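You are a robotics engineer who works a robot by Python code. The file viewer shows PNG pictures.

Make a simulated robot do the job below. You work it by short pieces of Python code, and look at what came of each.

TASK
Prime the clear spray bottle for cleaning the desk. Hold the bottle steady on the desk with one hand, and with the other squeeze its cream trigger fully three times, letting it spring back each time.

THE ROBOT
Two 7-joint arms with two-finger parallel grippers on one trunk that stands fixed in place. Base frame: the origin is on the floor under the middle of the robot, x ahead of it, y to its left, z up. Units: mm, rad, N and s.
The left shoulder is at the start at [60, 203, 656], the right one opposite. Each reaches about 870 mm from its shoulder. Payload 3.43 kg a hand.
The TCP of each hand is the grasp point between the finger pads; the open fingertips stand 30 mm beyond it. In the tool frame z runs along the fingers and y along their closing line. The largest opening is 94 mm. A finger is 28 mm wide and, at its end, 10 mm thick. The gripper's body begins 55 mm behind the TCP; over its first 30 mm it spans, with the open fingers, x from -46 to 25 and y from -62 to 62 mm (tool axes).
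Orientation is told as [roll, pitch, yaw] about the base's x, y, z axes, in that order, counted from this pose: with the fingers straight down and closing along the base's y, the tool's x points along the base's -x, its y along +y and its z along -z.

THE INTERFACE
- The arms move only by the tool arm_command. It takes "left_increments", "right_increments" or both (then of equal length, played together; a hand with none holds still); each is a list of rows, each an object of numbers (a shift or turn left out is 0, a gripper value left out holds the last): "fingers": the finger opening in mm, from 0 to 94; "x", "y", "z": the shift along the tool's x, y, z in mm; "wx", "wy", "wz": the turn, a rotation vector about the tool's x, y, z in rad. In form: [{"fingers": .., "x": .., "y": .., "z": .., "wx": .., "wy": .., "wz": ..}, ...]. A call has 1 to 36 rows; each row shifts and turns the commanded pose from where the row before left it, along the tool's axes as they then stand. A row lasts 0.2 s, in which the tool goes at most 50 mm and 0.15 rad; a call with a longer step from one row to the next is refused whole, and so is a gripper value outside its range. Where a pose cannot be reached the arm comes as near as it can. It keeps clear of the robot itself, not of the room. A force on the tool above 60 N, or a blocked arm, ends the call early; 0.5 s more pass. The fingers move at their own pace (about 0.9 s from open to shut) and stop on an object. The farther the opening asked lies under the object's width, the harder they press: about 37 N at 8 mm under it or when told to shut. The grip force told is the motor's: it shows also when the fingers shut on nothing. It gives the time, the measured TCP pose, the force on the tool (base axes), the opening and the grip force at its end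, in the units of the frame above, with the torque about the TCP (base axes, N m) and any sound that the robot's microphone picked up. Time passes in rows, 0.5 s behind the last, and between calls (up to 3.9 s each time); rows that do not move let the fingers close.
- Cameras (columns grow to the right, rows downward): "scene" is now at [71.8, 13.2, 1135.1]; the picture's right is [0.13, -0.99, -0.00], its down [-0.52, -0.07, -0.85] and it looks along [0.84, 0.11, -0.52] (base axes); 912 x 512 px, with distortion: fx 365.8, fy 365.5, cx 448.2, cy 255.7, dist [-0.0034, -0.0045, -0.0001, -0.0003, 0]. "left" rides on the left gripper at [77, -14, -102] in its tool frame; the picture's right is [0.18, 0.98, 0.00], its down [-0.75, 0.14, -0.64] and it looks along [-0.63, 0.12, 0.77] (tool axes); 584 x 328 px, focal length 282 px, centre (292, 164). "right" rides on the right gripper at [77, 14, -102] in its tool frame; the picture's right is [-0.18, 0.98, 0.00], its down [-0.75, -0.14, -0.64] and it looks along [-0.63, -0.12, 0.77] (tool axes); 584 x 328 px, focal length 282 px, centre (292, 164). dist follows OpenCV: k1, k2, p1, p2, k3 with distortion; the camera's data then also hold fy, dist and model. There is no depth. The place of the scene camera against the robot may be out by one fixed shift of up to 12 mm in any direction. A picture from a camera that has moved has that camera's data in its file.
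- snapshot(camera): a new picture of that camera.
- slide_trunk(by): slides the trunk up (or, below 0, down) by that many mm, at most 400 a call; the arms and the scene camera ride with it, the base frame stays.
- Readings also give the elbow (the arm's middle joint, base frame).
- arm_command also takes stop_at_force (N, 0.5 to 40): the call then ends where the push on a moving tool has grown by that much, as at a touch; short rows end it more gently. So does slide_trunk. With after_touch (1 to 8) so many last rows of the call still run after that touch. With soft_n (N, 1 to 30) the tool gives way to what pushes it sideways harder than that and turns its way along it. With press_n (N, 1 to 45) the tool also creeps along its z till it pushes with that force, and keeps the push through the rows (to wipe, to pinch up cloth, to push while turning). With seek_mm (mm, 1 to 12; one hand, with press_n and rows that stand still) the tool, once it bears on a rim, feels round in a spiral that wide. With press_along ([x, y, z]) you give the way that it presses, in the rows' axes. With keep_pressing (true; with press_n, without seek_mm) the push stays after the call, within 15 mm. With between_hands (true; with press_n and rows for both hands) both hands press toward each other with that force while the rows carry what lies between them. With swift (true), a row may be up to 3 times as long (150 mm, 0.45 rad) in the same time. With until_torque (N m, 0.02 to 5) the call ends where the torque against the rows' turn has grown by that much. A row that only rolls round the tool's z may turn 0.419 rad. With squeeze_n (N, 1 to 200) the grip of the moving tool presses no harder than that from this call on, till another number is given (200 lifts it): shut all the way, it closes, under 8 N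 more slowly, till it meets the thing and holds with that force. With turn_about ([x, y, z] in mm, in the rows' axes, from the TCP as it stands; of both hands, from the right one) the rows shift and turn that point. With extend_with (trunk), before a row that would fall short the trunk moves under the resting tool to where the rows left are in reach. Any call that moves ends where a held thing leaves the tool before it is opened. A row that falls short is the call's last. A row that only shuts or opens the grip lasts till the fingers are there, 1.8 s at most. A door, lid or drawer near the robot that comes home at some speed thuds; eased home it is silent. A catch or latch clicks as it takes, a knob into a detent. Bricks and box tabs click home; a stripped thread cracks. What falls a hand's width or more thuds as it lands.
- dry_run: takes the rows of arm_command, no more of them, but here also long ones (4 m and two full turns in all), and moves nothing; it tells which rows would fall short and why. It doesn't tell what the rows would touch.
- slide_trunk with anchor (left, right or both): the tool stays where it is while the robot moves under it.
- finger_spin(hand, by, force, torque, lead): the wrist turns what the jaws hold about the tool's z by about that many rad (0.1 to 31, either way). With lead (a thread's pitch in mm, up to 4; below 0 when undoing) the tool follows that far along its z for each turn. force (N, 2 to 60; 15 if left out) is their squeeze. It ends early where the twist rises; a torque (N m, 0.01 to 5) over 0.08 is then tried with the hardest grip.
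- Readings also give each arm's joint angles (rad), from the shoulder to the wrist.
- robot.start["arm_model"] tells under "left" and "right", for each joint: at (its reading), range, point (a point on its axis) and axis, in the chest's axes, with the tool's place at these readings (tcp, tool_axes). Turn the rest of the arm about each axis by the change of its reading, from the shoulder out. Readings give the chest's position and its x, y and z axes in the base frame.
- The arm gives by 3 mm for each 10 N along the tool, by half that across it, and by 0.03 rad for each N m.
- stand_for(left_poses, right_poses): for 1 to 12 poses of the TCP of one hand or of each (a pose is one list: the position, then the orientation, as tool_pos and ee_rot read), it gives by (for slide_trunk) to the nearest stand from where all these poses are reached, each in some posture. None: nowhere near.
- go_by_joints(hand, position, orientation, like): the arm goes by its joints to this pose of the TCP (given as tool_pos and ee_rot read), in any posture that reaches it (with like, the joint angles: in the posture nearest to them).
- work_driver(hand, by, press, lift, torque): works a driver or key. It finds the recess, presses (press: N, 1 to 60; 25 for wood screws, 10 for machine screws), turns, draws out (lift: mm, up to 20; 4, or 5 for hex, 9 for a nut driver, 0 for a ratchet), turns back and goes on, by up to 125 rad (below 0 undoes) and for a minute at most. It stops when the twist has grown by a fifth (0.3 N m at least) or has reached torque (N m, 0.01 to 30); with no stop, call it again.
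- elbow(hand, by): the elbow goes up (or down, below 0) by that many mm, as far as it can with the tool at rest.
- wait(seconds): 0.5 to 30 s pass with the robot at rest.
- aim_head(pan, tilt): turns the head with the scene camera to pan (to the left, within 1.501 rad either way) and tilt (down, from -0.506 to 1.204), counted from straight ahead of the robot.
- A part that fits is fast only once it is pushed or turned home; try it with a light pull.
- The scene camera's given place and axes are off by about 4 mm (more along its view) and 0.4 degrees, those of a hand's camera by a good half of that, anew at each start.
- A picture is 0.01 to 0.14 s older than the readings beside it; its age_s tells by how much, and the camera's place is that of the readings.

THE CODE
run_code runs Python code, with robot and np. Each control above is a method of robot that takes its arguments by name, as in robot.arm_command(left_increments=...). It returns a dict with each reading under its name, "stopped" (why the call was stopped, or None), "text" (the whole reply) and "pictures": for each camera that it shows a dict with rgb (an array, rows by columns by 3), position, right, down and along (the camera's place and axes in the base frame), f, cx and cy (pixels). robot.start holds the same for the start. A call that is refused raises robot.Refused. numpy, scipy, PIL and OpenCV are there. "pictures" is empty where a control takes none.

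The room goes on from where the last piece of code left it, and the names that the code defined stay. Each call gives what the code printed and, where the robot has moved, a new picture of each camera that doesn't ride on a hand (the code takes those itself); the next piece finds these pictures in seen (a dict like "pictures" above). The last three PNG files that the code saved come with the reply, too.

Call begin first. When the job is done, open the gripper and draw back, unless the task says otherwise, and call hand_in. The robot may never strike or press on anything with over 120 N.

Request:
begin()

```text
The code runs in /workdir/runs/start0.
clock: 0.0
left_tool_pos: [295.9, 100.9, 945.9]
left_ee_rot: [-0.001, 0.001, 0.001]
left_contact_force: [-0.5, -1.1, 0.2]
left_ft_torque: [0.0, 0.02, 0.0]
left_width: 94.2
left_grasp_force: 0.0
left_joint angles: [-0.789, 0.033, 0.061, 1.365, -0.255, 1.998, 0.773]
left_elbow: [92.0, 287.3, 989.9]
right_tool_pos: [342.8, -168.5, 944.7]
right_ee_rot: [0.001, 0.0, -0.001]
right_contact_force: [-0.5, 0.2, 0.1]
right_ft_torque: [0.01, -0.03, 0.02]
right_width: 93.7
right_grasp_force: 0.1
right_joint angles: [-0.304, 0.037, 0.337, 1.29, -0.321, 2.011, 0.532]
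right_elbow: [101.1, -297.8, 988.0]
trunk travel left (down, up): [-211.0, 39.0]
chest position: [1.1, -0.1, 654.7]
chest axes: [[1.0, -0.0002, -0.0014], [0.0002, 1.0, 0.0001], [0.0014, -0.0001, 1.0]]
head pan, tilt: [0.133, 0.548]
at 0 s; pictures: scene
```

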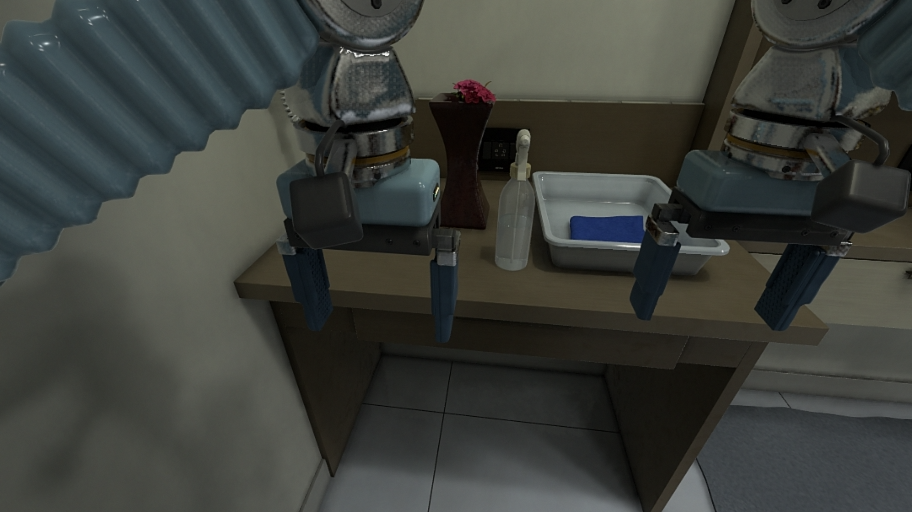

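```python
from PIL import Image
import json
s=robot.start
print({k:(v if k not in('pictures','text','arm_model') else None) for k,v in s.items()})
print(s['arm_model'])
for c in ['scene','left','right']:
    r=robot.snapshot(camera=c)
    p=r['pictures'][c]
    print(c,{k:v for k,v in p.items() if k!='rgb'})
    im=Image.fromarray(p['rgb'])
    if c=='scene':
        im=im.crop((420,70,680,300)).resize((1040,920),Image.LANCZOS)
    im.save(f'{c}.png')
```

```text
{'stopped': None, 'text': None, 'clock': 0.0, 'left_tool_pos': [295.9, 100.9, 945.9], 'left_ee_rot': [-0.001, 0.001, 0.001], 'left_contact_force': [-0.5, -1.1, 0.2], 'left_ft_torque': [0.0, 0.02, 0.0], 'left_width': 94.2, 'left_grasp_force': 0.0, 'left_joint angles': [-0.789, 0.033, 0.061, 1.365, -0.255, 1.998, 0.773], 'left_elbow': [92.0, 287.3, 989.9], 'right_tool_pos': [342.8, -168.5, 944.7], 'right_ee_rot': [0.001, 0.0, -0.001], 'right_contact_force': [-0.5, 0.2, 0.1], 'right_ft_torque': [0.01, -0.03, 0.02], 'right_width': 93.7, 'right_grasp_force': 0.1, 'right_joint angles': [-0.304, 0.037, 0.337, 1.29, -0.321, 2.011, 0.532], 'right_elbow': [101.1, -297.8, 988.0], 'trunk travel left (down, up)': [-211.0, 39.0], 'chest position': [1.1, -0.1, 654.7], 'chest axes': [[1.0, -0.0002, -0.0014], [0.0002, 1.0, 0.0001], [0.0014, -0.0001, 1.0]], 'head pan, tilt': [0.133, 0.548], 'pictures': None, 'arm_model': None}
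{'left': {'at': [-0.78889, 0.03316, 0.06074, 1.36485, -0.25395, 1.99858, 0.77353], 'range': [[-2.25147, 2.25147], [-1.46608, 2.05949], [-2.56563, 2.56563], [0.03491, 2.56563], [-2.86234, 2.86234], [-2.00713, 2.00713], [-3.00197, 3.00197]], 'point': [[59.3, 147.4, -150.9], [59.1, 202.9, 1.1], [61.4, 235.9, 98.6], [90.7, 286.8, 334.4], [152.5, 239.2, 408.7], [292.6, 102.2, 498.4], [292.7, 102.2, 428.4]], 'axis': [[-0.0013, 0.343, 0.9393], [0.71, 0.6618, -0.2407], [-0.0221, -0.3207, -0.9469], [0.7514, 0.6194, -0.2273], [-0.6501, 0.6358, -0.4162], [0.6989, 0.7153, 0.0012], [-0.0018, 0.0001, 1.0]], 'slides': [False, False, False, False, False, False, False], 'tcp': [292.9, 102.2, 293.4], 'tool_axes': [[-1.0, 0.0003, -0.0018], [0.0003, 1.0, -0.0001], [0.0018, -0.0001, -1.0]]}, 'right': {'at': [-0.30351, 0.03595, 0.33632, 1.2898, -0.32184, 2.01027, 0.5318], 'range': [[-2.25147, 2.25147], [-1.46608, 2.05949], [-2.56563, 2.56563], [0.03491, 2.56563], [-2.86234, 2.86234], [-2.00713, 2.00713], [-3.00197, 3.00197]], 'point': [[59.3, -147.2, -150.9], [59.1, -202.7, 1.2], [62.5, -237.0, 98.2], [99.7, -295.9, 331.0], [171.7, -267.0, 405.7], [339.5, -168.3, 498.0], [339.7, -168.3, 428.0]], 'axis': [[0.0013, 0.3428, -0.9394], [-0.2994, 0.8965, 0.3267], [0.033, -0.3324, 0.9426], [-0.5973, 0.7495, 0.2853], [0.7791, 0.4578, 0.4284], [-0.5064, 0.8623, -0.0005], [0.003, 0.0012, -1.0]], 'slides': [False, False, False, False, False, False, False], 'tcp': [340.2, -168.1, 293.0], 'tool_axes': [[-1.0, 0.0008, -0.003], [0.0008, 1.0, 0.0012], [0.003, 0.0012, -1.0]]}}
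scene {'position': array([  71.8,   13.2, 1135.1]), 'right': array([ 1.316e-01, -9.913e-01, -3.000e-04]), 'down': array([-0.5183, -0.0685, -0.8525]), 'along': array([ 0.845 ,  0.1124, -0.5228]), 'f': 365.8, 'cx': 448.2, 'cy': 255.7, 'fy': 365.5, 'dist': array([-0.0034, -0.0045, -0.0001, -0.0003,  0.    ]), 'model': 'radial', 'age_s': 0.056}
left {'position': array([ 219.5,   88. , 1047.7]), 'right': array([-1.834e-01,  9.830e-01,  5.000e-04]), 'down': array([0.7545, 0.1404, 0.6412]), 'along': array([ 0.6302,  0.118 , -0.7674]), 'f': 282.2, 'cx': 292.0, 'cy': 164.0, 'age_s': 0.023}
right {'position': array([ 265.6, -155. , 1049.1]), 'right': array([0.1865, 0.9824, 0.0021]), 'down': array([ 0.7529, -0.1443,  0.6422]), 'along': array([ 0.6312, -0.1182, -0.7665]), 'f': 282.2, 'cx': 292.0, 'cy': 164.0, 'age_s': 0.049}
at 0 s; pictures: scene.png, left.png, right.png
```

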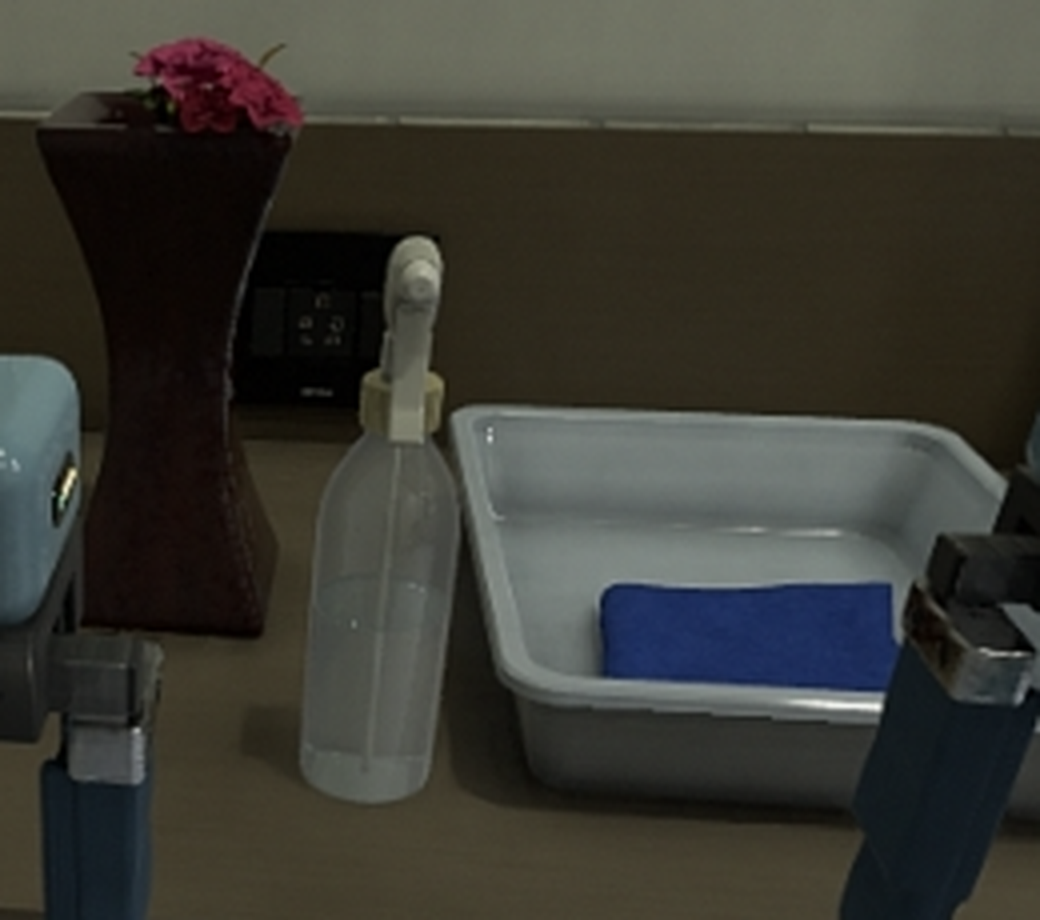

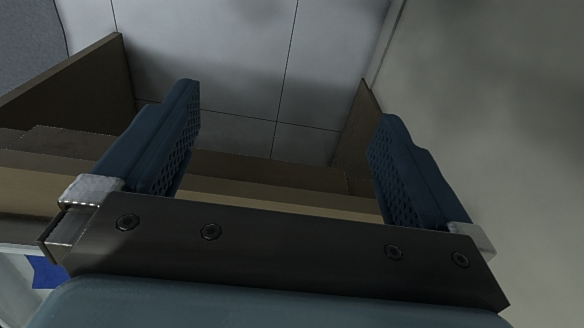

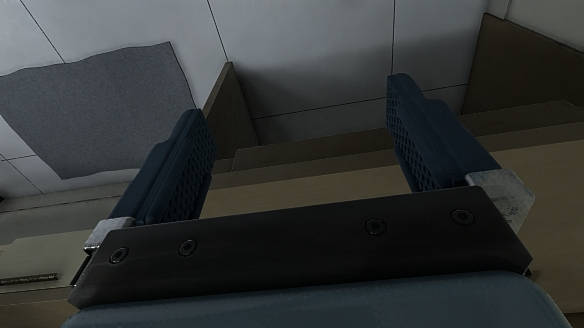

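```python
from scipy.spatial.transform import Rotation as Rot
import cv2
R0=np.diag([-1.,1,-1])
def rpy2R(r): return Rot.from_euler('xyz',r).as_matrix()@R0
def R2rpy(R): return Rot.from_matrix(R@R0).as_euler('xyz').tolist()
def mkR(z,x):
    z=np.array(z,float);z/=np.linalg.norm(z);x=np.array(x,float);x-=z*(x@z);x/=np.linalg.norm(x)
    return np.column_stack([x,np.cross(z,x),z])
S=dict(robot.start)
def upd(r):
    for k,v in r.items():
        if k not in('pictures',): S[k]=v
    return r
def pose(h): return np.array(S[h+'_tool_pos'],float),rpy2R(S[h+'_ee_rot'])
def rows_to(h,p,R=None,step=30,astep=0.12,fingers=None,start=None,n=None):
    p0,Ra=start if start is not None else pose(h)
    p=np.array(p,float)
    if R is None:R=Ra
    rv=Rot.from_matrix(Ra.T@R).as_rotvec()
    if n is None:n=max(1,int(np.ceil(max(np.linalg.norm(p-p0)/step,np.linalg.norm(rv)/astep))))
    rows=[];Rc=Ra.copy()
    for i in range(n):
        d=Rc.T@((p-p0)/n);w=rv/n
        row=dict(x=d[0],y=d[1],z=d[2],wx=w[0],wy=w[1],wz=w[2])
        row={k:float(v) for k,v in row.items()}
        if fingers is not None:row['fingers']=fingers
        rows.append(row);Rc=Rc@Rot.from_rotvec(w).as_matrix()
    return rows
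def show(r,hs=('left','right')):
    print('stopped',r.get('stopped'),'clock',r.get('clock'))
    for h in hs:
        print(h,*[f"{k}={r.get(h+'_'+k)}" for k in ['tool_pos','ee_rot','contact_force','ft_torque','width','grasp_force','elbow','joint angles']])
def move(h,p,R=None,step=30,astep=0.12,fingers=None,**kw):
    rows=rows_to(h,p,R,step,astep,fingers)
    r=upd(robot.arm_command(**{h+'_increments':rows},**kw));show(r,(h,));return r
def ray(c,u,v):
    K=np.array([[c['f'],0,c['cx']],[0,c.get('fy',c['f']),c['cy']],[0,0,1]])
    if 'dist' in c: x,y=cv2.undistortPoints(np.array([[[u,v]]],float),K,np.array(c['dist']))[0,0]
    else: x,y=(u-c['cx'])/c['f'],(v-c['cy'])/c['f']
    d=np.array(c['along'])+x*np.array(c['right'])+y*np.array(c['down'])
    return np.array(c['position'],float),d/np.linalg.norm(d)
def onplane(c,u,v,val,ax=2):
    o,d=ray(c,u,v);return o+d*(val-o[ax])/d[ax]
def tri(*obs):
    A=np.zeros((3,3));b=np.zeros(3);rs=[ray(*o) for o in obs]
    for o,d in rs:
        M=np.eye(3)-np.outer(d,d);A+=M;b+=M@o
    p=np.linalg.solve(A,b)
    return p.round(1),[round(float(np.linalg.norm(np.cross(p-o,d))),1) for o,d in rs]
def proj(c,p):
    q=np.array(p,float)-c['position'];z=q@c['along']
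    return np.array([c['cx']+c['f']*(q@c['right'])/z,c['cy']+c.get('fy',c['f'])*(q@c['down'])/z])
P={}
def snap(cam,name,box=None,sc=2,gam=0.75):
    r=upd(robot.snapshot(camera=cam));P[name]=r['pictures'][cam];crop(name,box,sc,gam);return P[name]
def crop(name,box=None,sc=2,gam=0.75,out=None):
    a=P[name]['rgb'];a=(255*(a/255.)**gam).astype(np.uint8);im=Image.fromarray(a)
    if box: im=im.crop(box)
    im.resize((im.width*sc,im.height*sc),Image.BICUBIC).save((out or name)+'.png')
P['s0']=robot.snapshot(camera='scene')['pictures']['scene']
c=P['s0']
for u,v in [(511,262),(235,283),(828,328),(487,228),(550,262),(700,272)]:print(onplane(c,u,v,750).round())
RR=mkR([0,1,0],[0,0,1]);RL=mkR([1,0,0],[0,0,1])
print(R2rpy(RR),R2rpy(RL))
for yaw in [0,20,40,60]:
    a=np.radians(yaw);R=mkR([np.cos(a),-np.sin(a),0],[0,0,1])
    print(yaw,robot.stand_for(left_poses=[[688,-29,820]+R2rpy(R)],right_poses=[[680,-29,950]+R2rpy(RR)])['text'])
print(robot.dry_run(right_increments=rows_to('right',[600,-250,1000],RR))['text'])
print(robot.dry_run(left_increments=rows_to('left',[520,100,950],mkR([1,-.7,0],[0,0,1])))['text'])
```

```text
[687. -29. 750.]
[551. 464. 750.]
[ 560. -510.  750.]
[827.  24. 750.]
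[ 697. -105.  750.]
[ 698. -382.  750.]
solution.py:74: UserWarning: Gimbal lock detected. Setting third angle to zero since it is not possible to uniquely determine all angles.
[1.5707963267948966, 1.5707963267948966, 0.0] [3.141592653589793, 1.5707963267948966, 0.0]
0 by: None
20 by: None
40 by: None
60 by: None
right hand would fall short: row 1, 2, 3, 4, 5, 6, 7, 8, 9, 10, 11, 12, 13, 14, 15, 16, 17, 18 (row 1: joint 6 at its end (1 is at the shoulder); short by 14.0 mm and 0.105 rad; no clear posture reaches the last pose from here; it does with the tool turned by [0.367, 0.0, -0.367] rad about the base axes; with extend_with the robot looks for a place from which the rows are in reach)
every row is in reach
at 0 s; pictures: scene
```

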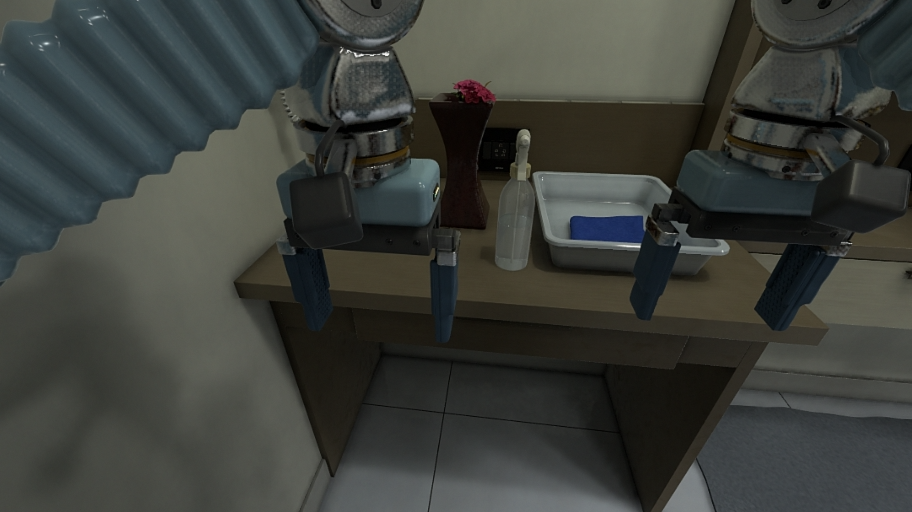

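```python
import warnings;warnings.filterwarnings('ignore')
from scipy.optimize import least_squares
AM=robot.start['arm_model']
def fk(h,q,chest=None):
    m=AM[h];R=np.eye(3);t=np.zeros(3);pts=[]
    for i in range(7):
        p=np.array(m['point'][i]);a=np.array(m['axis'][i]);a=a/np.linalg.norm(a)
        pts.append(R@p+t)
        Ri=Rot.from_rotvec(a*(q[i]-m['at'][i])).as_matrix()
        t=t+R@(p-Ri@p);R=R@Ri
    cp=np.array(S['chest position'] if chest is None else chest);CA=np.array(S['chest axes']).T
    return CA@(R@np.array(m['tcp'])+t)+cp, CA@R@np.array(m['tool_axes']).T, [CA@x+cp for x in pts]
def ik(h,p,R,q0,chest=None,w=1.0):
    rg=np.array(AM[h]['range']);q0=np.clip(q0,rg[:,0]+.03,rg[:,1]-.03)
    def f(q):
        a,b,_=fk(h,q,chest);return np.r_[a-p,200*Rot.from_matrix(b@R.T).as_rotvec(),w*(q-q0)]
    s=least_squares(f,q0,bounds=(rg[:,0]+.02,rg[:,1]-.02),max_nfev=60)
    return s.x,np.linalg.norm(s.fun[:6])
for h in ['left','right']:print(fk(h,S[h+'_joint angles'])[0],S[h+'_tool_pos'])
def dirR(yaw,pitch=0,up=1):
    a=np.radians(yaw);b=np.radians(pitch)
    return mkR([np.cos(a)*np.cos(b),np.sin(a)*np.cos(b),-np.sin(b)],[0,0,up])
for up in (1,-1):
  for yaw in [-90,-80,-70]:
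    print('L',up,yaw,robot.stand_for(left_poses=[[675,-29,950]+R2rpy(dirR(yaw,0,up))])['text'])
  for yaw in [0,20,40]:
    print('R',up,yaw,robot.stand_for(right_poses=[[688,-29,850]+R2rpy(dirR(yaw,0,up))])['text'])
rows=rows_to('left',[520,100,1000],dirR(-40,0))
print(len(rows),rows[0],robot.dry_run(left_increments=rows))
```

```text
[294.54537355 102.02890458 947.72596783] [295.9, 100.9, 945.9]
[ 341.56458646 -167.73855677  946.99138353] [342.8, -168.5, 944.7]
L 1 -90 by: None
L 1 -80 by: None
L 1 -70 by: 0.0
R 1 0 by: 0.0
R 1 20 by: 0.0
R 1 40 by: 0.0
L -1 -90 by: None
L -1 -80 by: None
L -1 -70 by: 0.0
R -1 0 by: 0.0
R -1 20 by: 0.0
R -1 40 by: 0.0
23 {'x': -9.741077213464843, 'y': -0.05123578319334464, 'z': -2.3618661147497226, 'wx': 0.07896935553586917, 'wy': 0.028724235828297452, 'wz': -0.0789191893293367} {'stopped': None, 'text': 'every row is in reach', 'every row is in reach': '', 'pictures': {}}
at 0 s; pictures: scene
```

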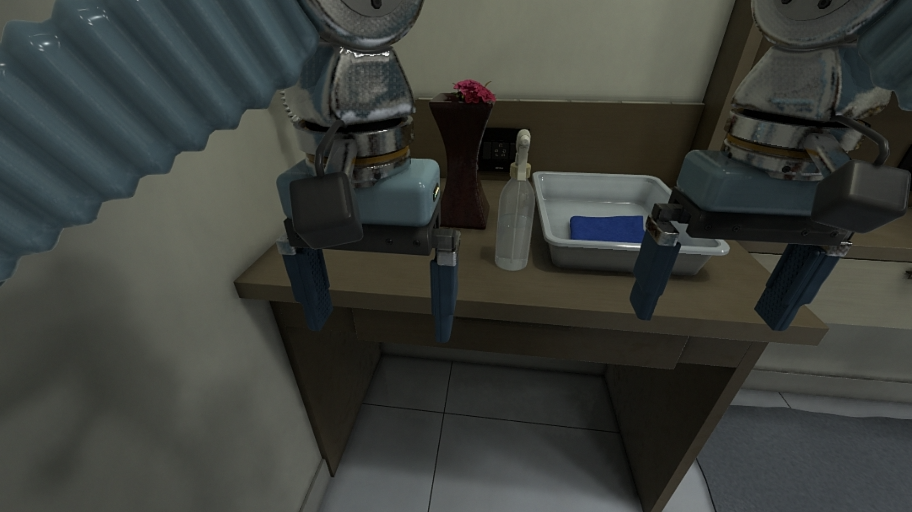

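```python
def sim(h,rows,q=None,start=None,every=3):
    q=np.array(S[h+'_joint angles']) if q is None else q
    p,R=pose(h) if start is None else start
    for i,r in enumerate(rows):
        p=p+R@np.array([r.get(k,0) for k in 'xyz']);R=R@Rot.from_rotvec([r.get(k,0) for k in('wx','wy','wz')]).as_matrix()
        q,e=ik(h,p,R,q)
        if i%every==0 or i==len(rows)-1:
            pts=fk(h,q)[2];print(i,round(e,1),q.round(2),'elbow',pts[3].round(),'wrist',pts[5].round(),'tcp',p.round())
    return q,(p,R)
_=sim('left',rows)
c=P['s0']
print('wall-floor',[onplane(c,u,v,0).round() for u,v in [(322,462),(300,511),(382,356)]])
```

```text
0 0.0 [-0.76  0.04  0.03  1.34 -0.19  1.97  0.82] elbow [ 96. 287. 989.] wrist [ 311.  117. 1153.] tcp [306. 101. 948.]
3 0.0 [-0.66  0.05 -0.05  1.29  0.02  1.87  0.95] elbow [103. 291. 987.] wrist [ 348.  167. 1149.] tcp [335. 101. 955.]
6 0.0 [-0.58  0.03 -0.13  1.3   0.23  1.74  1.08] elbow [103. 299. 985.] wrist [ 371.  213. 1134.] tcp [364. 101. 962.]
9 0.0 [-0.52  0.01 -0.19  1.36  0.42  1.56  1.2 ] elbow [ 96. 308. 982.] wrist [ 383.  250. 1110.] tcp [393. 101. 969.]
12 0.0 [-0.48 -0.04 -0.23  1.47  0.59  1.34  1.32] elbow [ 85. 318. 980.] wrist [ 384.  273. 1080.] tcp [423. 100. 976.]
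15 0.0 [-0.46 -0.08 -0.24  1.6   0.76  1.08  1.42] elbow [ 71. 325. 978.] wrist [ 379.  280. 1050.] tcp [452. 100. 984.]
18 0.0 [-0.46 -0.11 -0.23  1.72  0.93  0.78  1.5 ] elbow [ 61. 330. 977.] wrist [ 371.  270. 1023.] tcp [481. 100. 991.]
21 0.0 [-0.5  -0.12 -0.21  1.82  1.18  0.46  1.51] elbow [ 58. 330. 977.] wrist [ 364.  244. 1004.] tcp [510. 100. 998.]
22 0.0 [-0.52 -0.12 -0.2   1.84  1.31  0.35  1.47] elbow [ 60. 329. 977.] wrist [ 363.  232. 1000.] tcp [ 520.  100. 1000.]
wall-floor [array([644., 483.,   0.]), array([505., 487.,   0.]), array([1090.,  423.,    0.])]
at 0 s; pictures: none, as the robot has not moved
```

```python
r=move('left',[520,100,1000],dirR(-40,0))
snap('left','l1')
print({k:v for k,v in P['l1'].items() if k!='rgb'})
```

```text
stopped None clock 5.9
left tool_pos=[518.9, 100.4, 1001.7] ee_rot=[-1.175, 1.57, 1.263] contact_force=[-0.6, 0.0, 0.0] ft_torque=[0.01, -0.04, -0.01] width=94.2 grasp_force=0.1 elbow=[58.8, 327.6, 977.1] joint angles=[-0.485, -0.122, -0.171, 1.831, 1.283, 0.36, 1.499]
{'position': array([ 450.5,  177.7, 1077.2]), 'right': array([-0.6367, -0.7492,  0.1825]), 'down': array([-0.5803,  0.3098, -0.7531]), 'along': array([ 0.5077, -0.5855, -0.6321]), 'f': 282.2, 'cx': 292.0, 'cy': 164.0, 'age_s': 0.028}
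at 6 s; pictures: scene, l1.png
```

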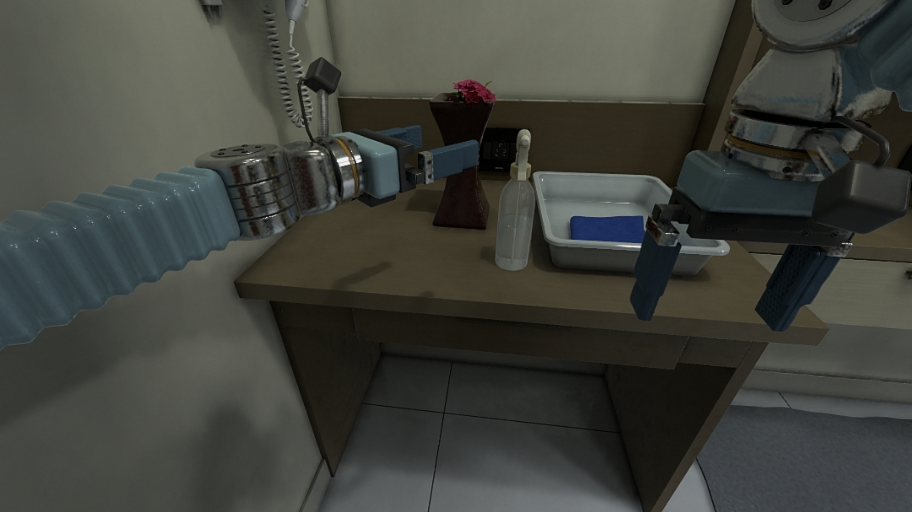

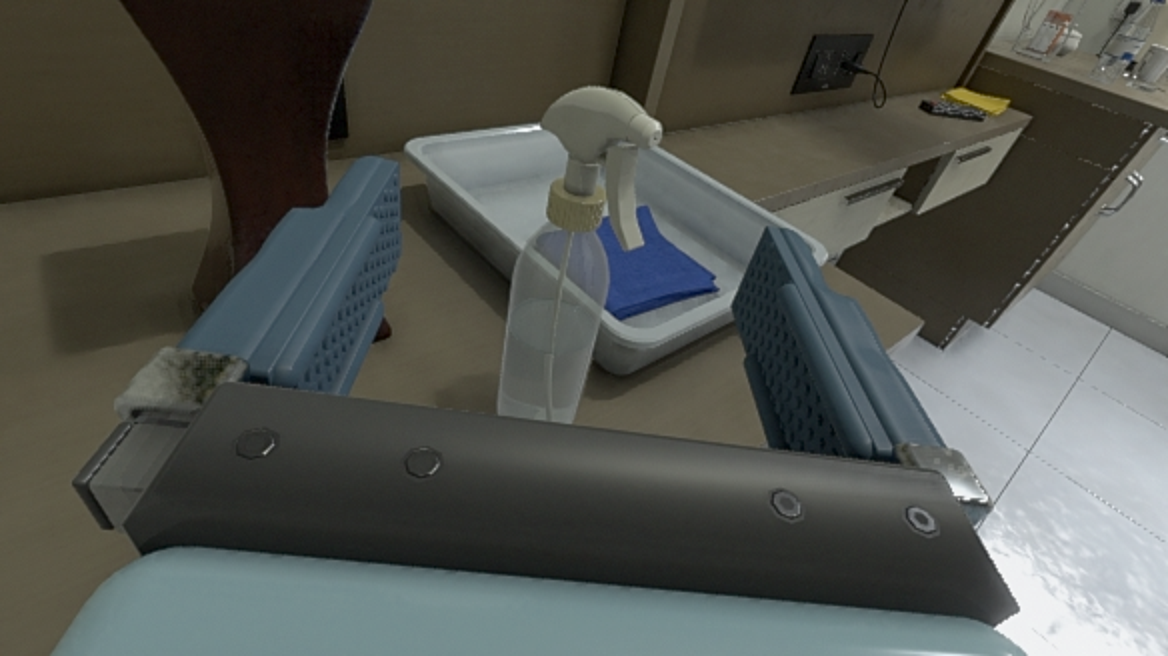

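```python
P['s1']=seen['scene']
crop('l1',(250,30,350,140),9,out='a')
crop('s1',(495,120,550,195),12,out='b')
c=P['l1'];s=P['s1']
print('nozzle',tri((c,328,67),(s,525.3,141.5)))
print('trig tip',tri((c,317,124),(s,521.7,180.5)))
print('collar',tri((c,288,102),(s,520.5,171)))
print('tub corner',tri((c,310,172),(s,548,243)))
```

```text
nozzle (array([611. , -24.1, 994.7]), [6.8, 6.8])
trig tip (array([604.1, -23.1, 938.9]), [7.4, 7.4])
collar (array([651.4, -23.6, 938.3]), [6.8, 6.8])
tub corner (array([637. , -81.4, 819.2]), [6.2, 6.2])
at 6 s; pictures: a.png, b.png
```

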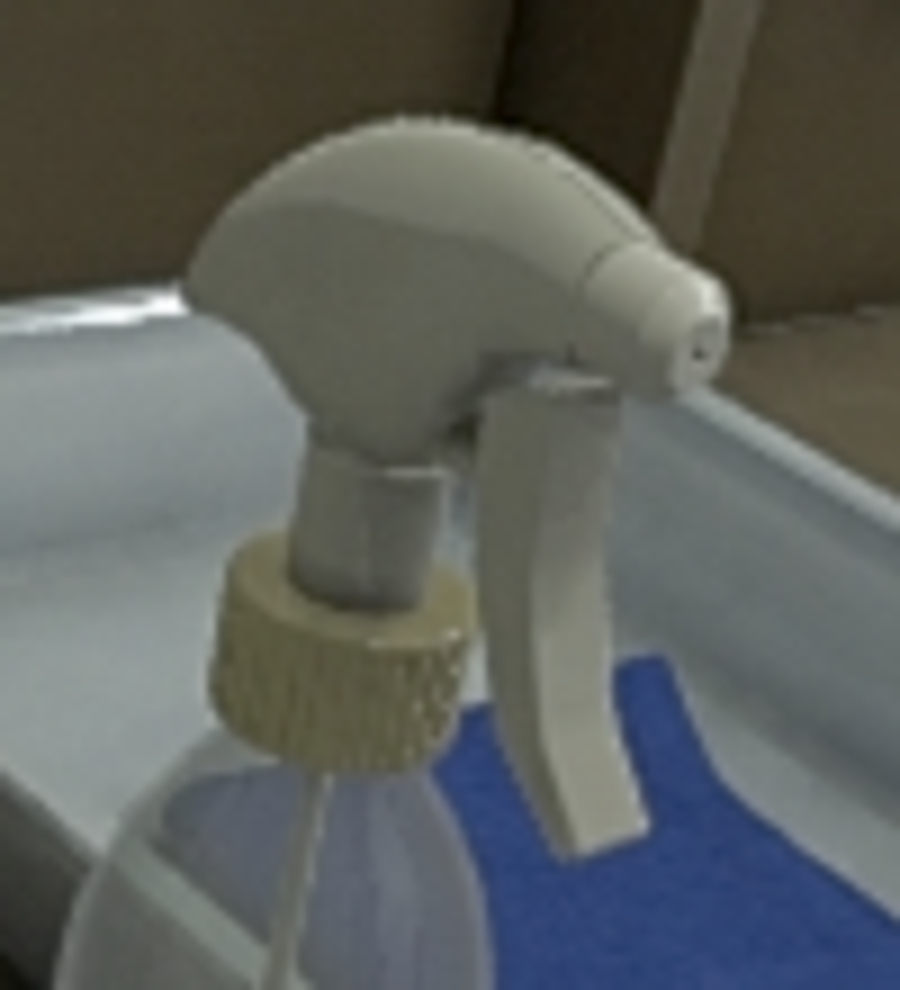

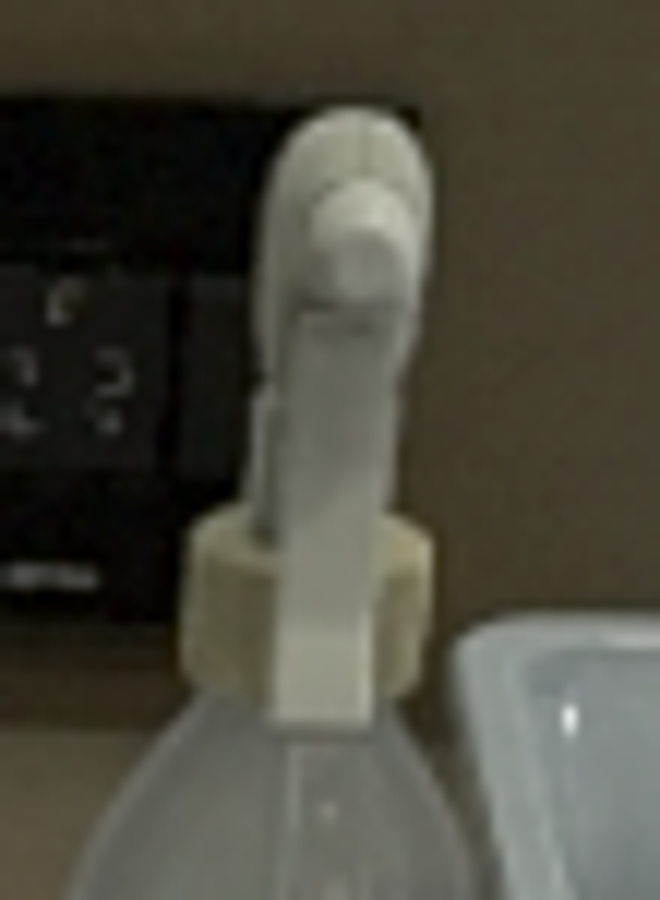

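```python
rows=rows_to('left',[600,100,970],dirR(-72,0))
print(robot.dry_run(left_increments=rows)['text'])
_=sim('left',rows,every=1)
```

```text
every row is in reach
0 0.0 [-0.45 -0.04 -0.22  1.75  1.31  0.56  1.46] elbow [ 84. 319. 980.] wrist [394. 249. 995.] tcp [535. 100. 995.]
1 0.0 [-0.4   0.05 -0.26  1.66  1.32  0.75  1.45] elbow [112. 309. 980.] wrist [428. 264. 989.] tcp [551. 100. 989.]
2 0.0 [-0.34  0.15 -0.27  1.55  1.33  0.93  1.46] elbow [145. 299. 976.] wrist [463. 276. 983.] tcp [568. 100. 983.]
3 0.0 [-0.29  0.26 -0.28  1.41  1.33  1.11  1.48] elbow [181. 290. 967.] wrist [499. 287. 976.] tcp [584. 100. 976.]
4 0.0 [-0.23  0.38 -0.27  1.25  1.33  1.27  1.51] elbow [218. 283. 952.] wrist [537. 295. 970.] tcp [600. 100. 970.]
at 6 s; pictures: scene
```

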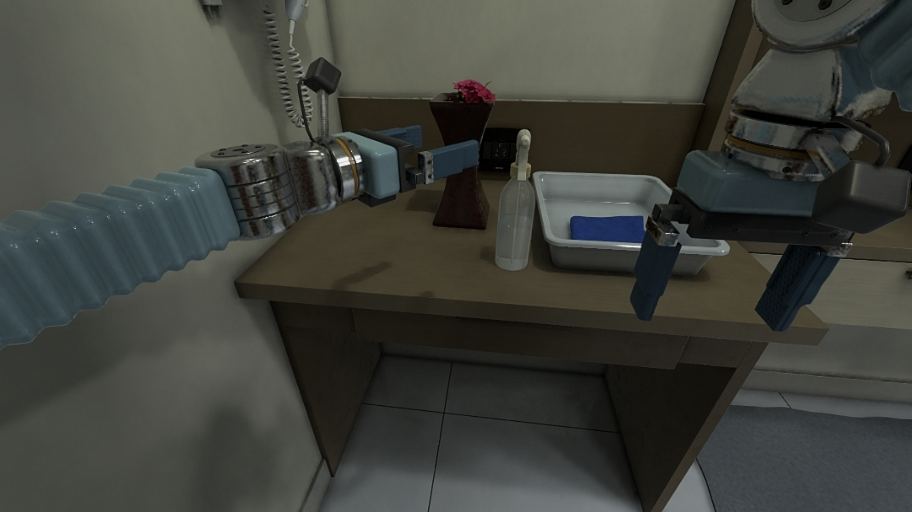

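```python
r=move('left',[600,100,970],dirR(-72,0),step=20,astep=0.08)
snap('left','l2')
print({k:v for k,v in P['l2'].items() if k!='rgb'})
```

```text
stopped None clock 7.8
left tool_pos=[599.6, 101.1, 970.0] ee_rot=[0.764, 1.565, 2.647] contact_force=[0.0, -0.3, -0.3] ft_torque=[-0.02, 0.0, -0.01] width=94.2 grasp_force=0.0 elbow=[217.3, 281.0, 955.0] joint angles=[-0.248, 0.375, -0.297, 1.251, 1.34, 1.274, 1.52]
{'position': array([ 582.9,  202.2, 1046.2]), 'right': array([-0.9338, -0.3047,  0.1877]), 'down': array([-0.3366,  0.5699, -0.7496]), 'along': array([ 0.1214, -0.7631, -0.6348]), 'f': 282.2, 'cx': 292.0, 'cy': 164.0, 'age_s': 0.023}
at 8 s; pictures: scene, l2.png
```

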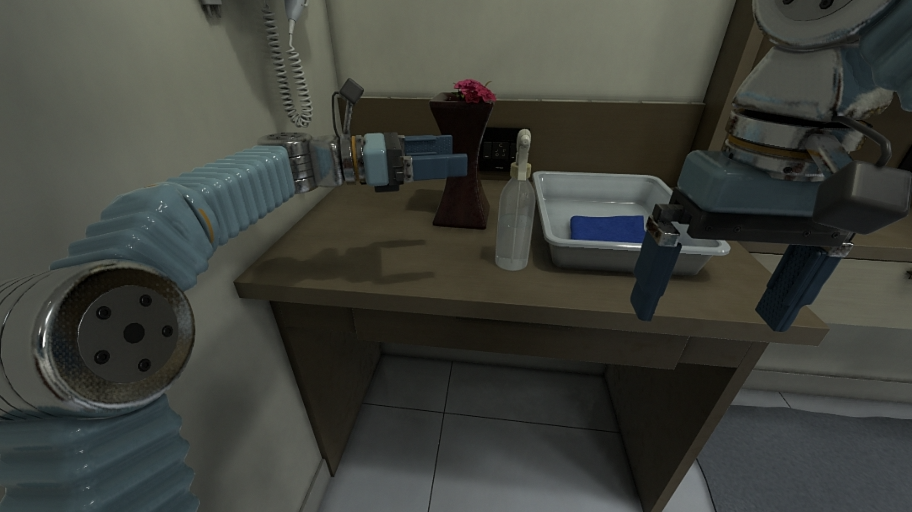

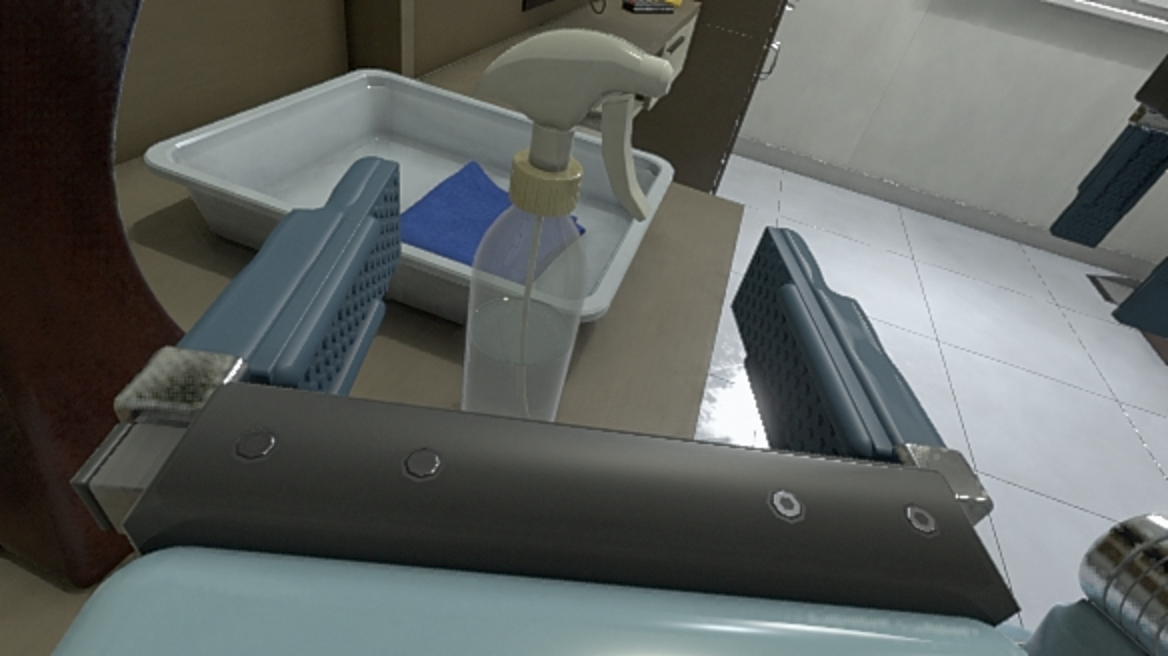

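```python
crop('l2',(230,5,350,125),8,out='a')
c=P['l1'];d=P['l2']
print('nozzle',tri((c,328,68),(d,334,40)))
print('trig tip',tri((c,313.3,125),(d,320,110)))
print('collar',tri((c,288,102),(d,273,92)))
for tgt in [([480,-60,950],dirR(10,0)),([480,-100,950],dirR(25,0))]:
    rows=rows_to('right',*tgt)
    print(len(rows),robot.dry_run(right_increments=rows)['text'])
    _=sim('right',rows)
```

```text
nozzle (array([610.8, -24.3, 986.7]), [0.1, 0.1])
trig tip (array([605.7, -19.2, 929.8]), [0.4, 0.4])
collar (array([651.4, -22.7, 930.8]), [0.1, 0.1])
26 every row is in reach
0 0.0 [-0.28  0.03  0.31  1.29 -0.25  1.97  0.6 ] elbow [ 101. -298.  985.] wrist [ 349. -181. 1149.] tcp [ 348. -164.  945.]
3 0.0 [-0.22  0.    0.25  1.31 -0.03  1.82  0.79] elbow [  94. -304.  984.] wrist [ 359. -218. 1139.] tcp [ 364. -152.  945.]
6 0.0 [-0.16 -0.06  0.2   1.4   0.16  1.61  0.95] elbow [  76. -312.  983.] wrist [ 357. -247. 1119.] tcp [ 380. -139.  946.]
9 0.0 [-0.13 -0.13  0.15  1.55  0.34  1.36  1.09] elbow [  50. -317.  981.] wrist [ 346. -265. 1090.] tcp [ 396. -127.  947.]
12 0.0 [-0.11 -0.21  0.14  1.72  0.51  1.08  1.22] elbow [  23. -319.  978.] wrist [ 328. -267. 1056.] tcp [ 411. -114.  947.]
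15 0.0 [-0.1  -0.28  0.15  1.9   0.68  0.75  1.33] elbow [   0. -320.  975.] wrist [ 308. -252. 1021.] tcp [ 427. -102.  948.]
18 0.0 [-0.14 -0.31  0.2   2.05  0.89  0.38  1.4 ] elbow [ -11. -321.  972.] wrist [ 291. -220.  990.] tcp [443. -89. 948.]
21 0.0 [-0.5  -0.27  0.04  2.15  0.99 -0.11  1.55] elbow [   9. -344.  966.] wrist [ 279. -173.  966.] tcp [459. -77. 949.]
24 0.0 [-0.59 -0.17  0.1   2.16  1.01 -0.54  1.84] elbow [  41. -329.  976.] wrist [ 276. -116.  952.] tcp [475. -64. 950.]
25 0.0 [-0.61 -0.12  0.13  2.14  1.06 -0.67  1.91] elbow [  54. -320.  980.] wrist [278. -96. 950.] tcp [480. -60. 950.]
24 every row is in reach
0 0.0 [-0.28  0.04  0.31  1.28 -0.24  1.98  0.6 ] elbow [ 103. -297.  985.] wrist [ 351. -183. 1149.] tcp [ 349. -166.  945.]
3 0.0 [-0.2   0.02  0.24  1.28 -0.01  1.86  0.78] elbow [ 102. -303.  983.] wrist [ 369. -225. 1139.] tcp [ 366. -157.  945.]
6 0.0 [-0.14 -0.02  0.18  1.35  0.21  1.69  0.94] elbow [  89. -311.  982.] wrist [ 374. -261. 1117.] tcp [ 383. -149.  946.]
9 0.0 [-0.09 -0.08  0.12  1.49  0.42  1.47  1.07] elbow [  68. -316.  982.] wrist [ 367. -286. 1087.] tcp [ 400. -140.  947.]
12 0.0 [-0.06 -0.16  0.09  1.66  0.61  1.22  1.18] elbow [  42. -319.  980.] wrist [ 352. -296. 1051.] tcp [ 417. -131.  947.]
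15 0.0 [-0.05 -0.23  0.08  1.84  0.82  0.93  1.26] elbow [  18. -319.  978.] wrist [ 333. -288. 1015.] tcp [ 434. -123.  948.]
18 0.0 [-0.08 -0.28  0.11  2.    1.07  0.61  1.29] elbow [   0. -320.  975.] wrist [ 314. -262.  984.] tcp [ 451. -114.  949.]
21 0.0 [-0.13 -0.29  0.17  2.12  1.67  0.26  1.  ] elbow [  -3. -321.  974.] wrist [ 299. -221.  960.] tcp [ 469. -106.  950.]
23 0.0 [ 0.36 -0.34  0.64  2.16  2.39  0.28  0.59] elbow [ -12. -269.  987.] wrist [ 294. -187.  950.] tcp [ 480. -100.  950.]
at 8 s; pictures: scene, a.png
```

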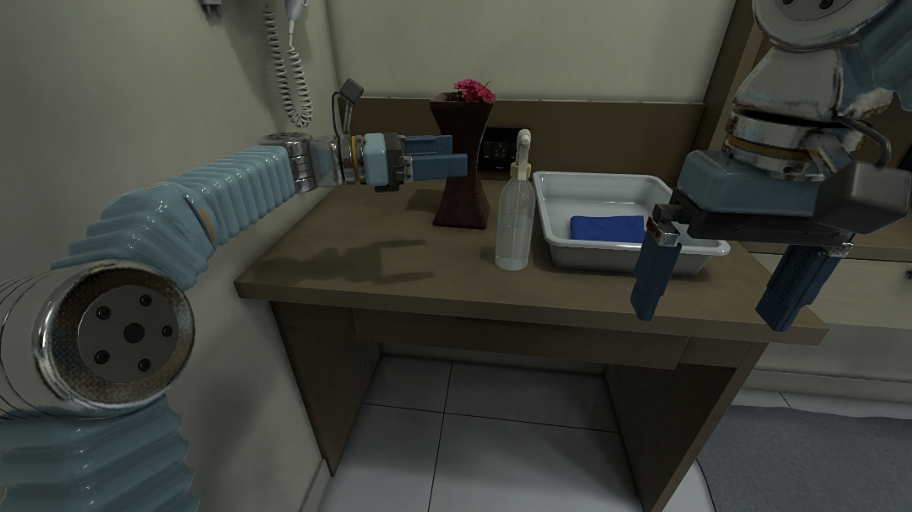

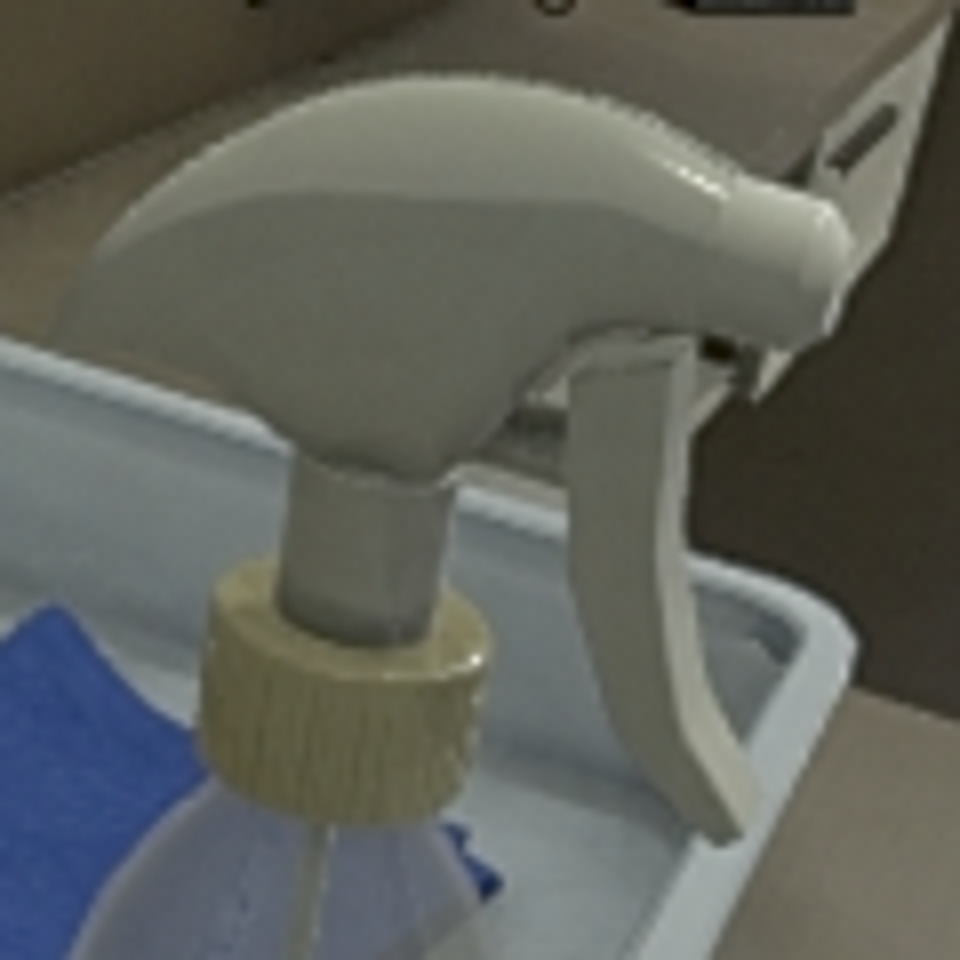

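```python
rows=rows_to('right',[490,-60,950],dirR(10,0),astep=0.1)
t=robot.dry_run(right_increments=rows)['text'];print(t)
if 'every row' in t:
    r=move('right',[490,-60,950],dirR(10,0),astep=0.1)
    snap('right','r1')
    print({k:v for k,v in P['r1'].items() if k!='rgb'})
```

```text
every row is in reach
stopped None clock 15.0
right tool_pos=[489.5, -61.1, 954.4] ee_rot=[-0.989, 1.565, 2.323] contact_force=[0.7, 1.1, 0.1] ft_torque=[-0.02, -0.04, 0.0] width=93.7 grasp_force=0.0 elbow=[60.3, -321.0, 979.3] joint angles=[-0.805, -0.105, -0.063, 2.11, 1.068, -0.677, 1.874]
{'position': array([ 391.4,  -94.4, 1029.9]), 'right': array([ 0.1634, -0.9684, -0.1887]), 'down': array([-0.659 ,  0.0351, -0.7513]), 'along': array([ 0.7342,  0.2472, -0.6324]), 'f': 282.2, 'cx': 292.0, 'cy': 164.0, 'age_s': 0.04}
at 15 s; pictures: scene, r1.png
```

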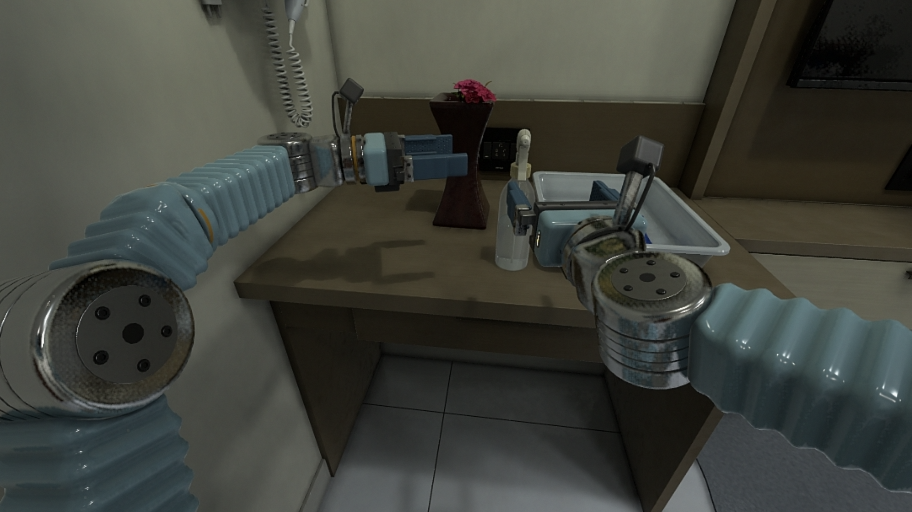

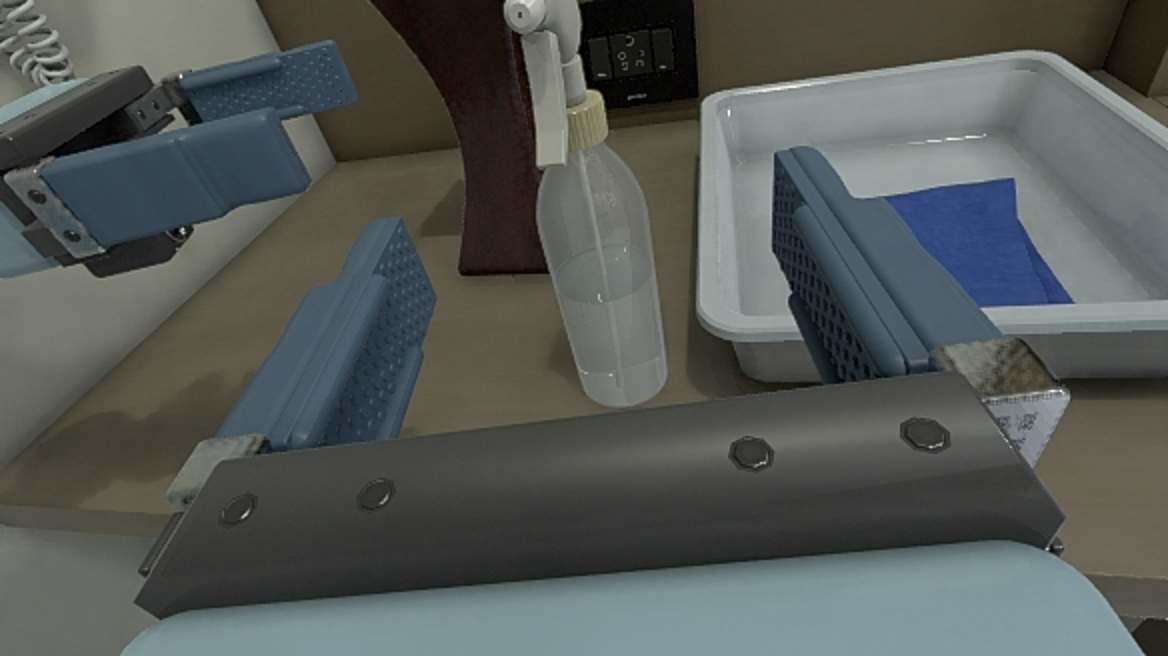

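```python
c=P['l1'];d=P['l2'];e=P['r1']
print('nozzle',tri((c,328,68),(d,334,40),(e,261,7.5)))
print('trig tip L',tri((c,313.3,125),(d,320,110),(e,268.5,83)))
print('trig tip R',tri((c,322,122.5),(d,324,105),(e,282.5,82)))
print('collar',tri((c,288,102),(d,273,92),(e,291,60)))
def rect(name,o,ax,ay,w,h,sc=6,grid=10,out='rect',gam=0.75,lab=(0,2)):
    c=P[name];o=np.array(o,float);ax=np.array(ax,float);ay=np.array(ay,float)
    U,V=np.meshgrid(np.arange(w*sc)/sc,np.arange(h*sc)/sc)
    X=o+U[...,None]*ax+V[...,None]*ay
    q=X-c['position'];z=q@c['along']
    mu=(c['cx']+c['f']*(q@c['right'])/z).astype(np.float32);mv=(c['cy']+c.get('fy',c['f'])*(q@c['down'])/z).astype(np.float32)
    a=(255*(c['rgb']/255.)**gam).astype(np.uint8)
    im=cv2.remap(a,mu,mv,cv2.INTER_CUBIC);ov=im.copy()
    for u in range(0,w,grid):cv2.line(ov,(u*sc,0),(u*sc,h*sc),(255,255,0),1)
    for v in range(0,h,grid):cv2.line(ov,(0,v*sc),(w*sc,v*sc),(255,255,0),1)
    im=cv2.addWeighted(im,.75,ov,.25,0)
    for u in range(0,w,grid):cv2.putText(im,str(int(round((o+u*ax)[lab[0]]))),(u*sc+1,12),0,.38,(255,80,80),1)
    for v in range(grid,h,grid):cv2.putText(im,str(int(round((o+v*ay)[lab[1]]))),(1,v*sc-2),0,.38,(255,80,80),1)
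    if out:Image.fromarray(im).save(out+'.png')
    return im
rect('l2',[710,-23,1010],[-1,0,0],[0,0,-1],130,150,sc=7,out='a')
rect('r1',[652,40,1010],[0,-1,0],[0,0,-1],160,280,sc=4,out='b',lab=(1,2))
```

```text
nozzle (array([611.4, -25.5, 987.7]), [1.5, 1.2, 2.6])
trig tip L (array([605.9, -18.2, 932. ]), [2.1, 1.2, 3.2])
trig tip R (array([605.1, -30.5, 931.8]), [1.8, 1.5, 3.2])
collar (array([654.8, -28. , 929.9]), [2.3, 2.7, 4.4])
at 15 s; pictures: a.png, b.png
```

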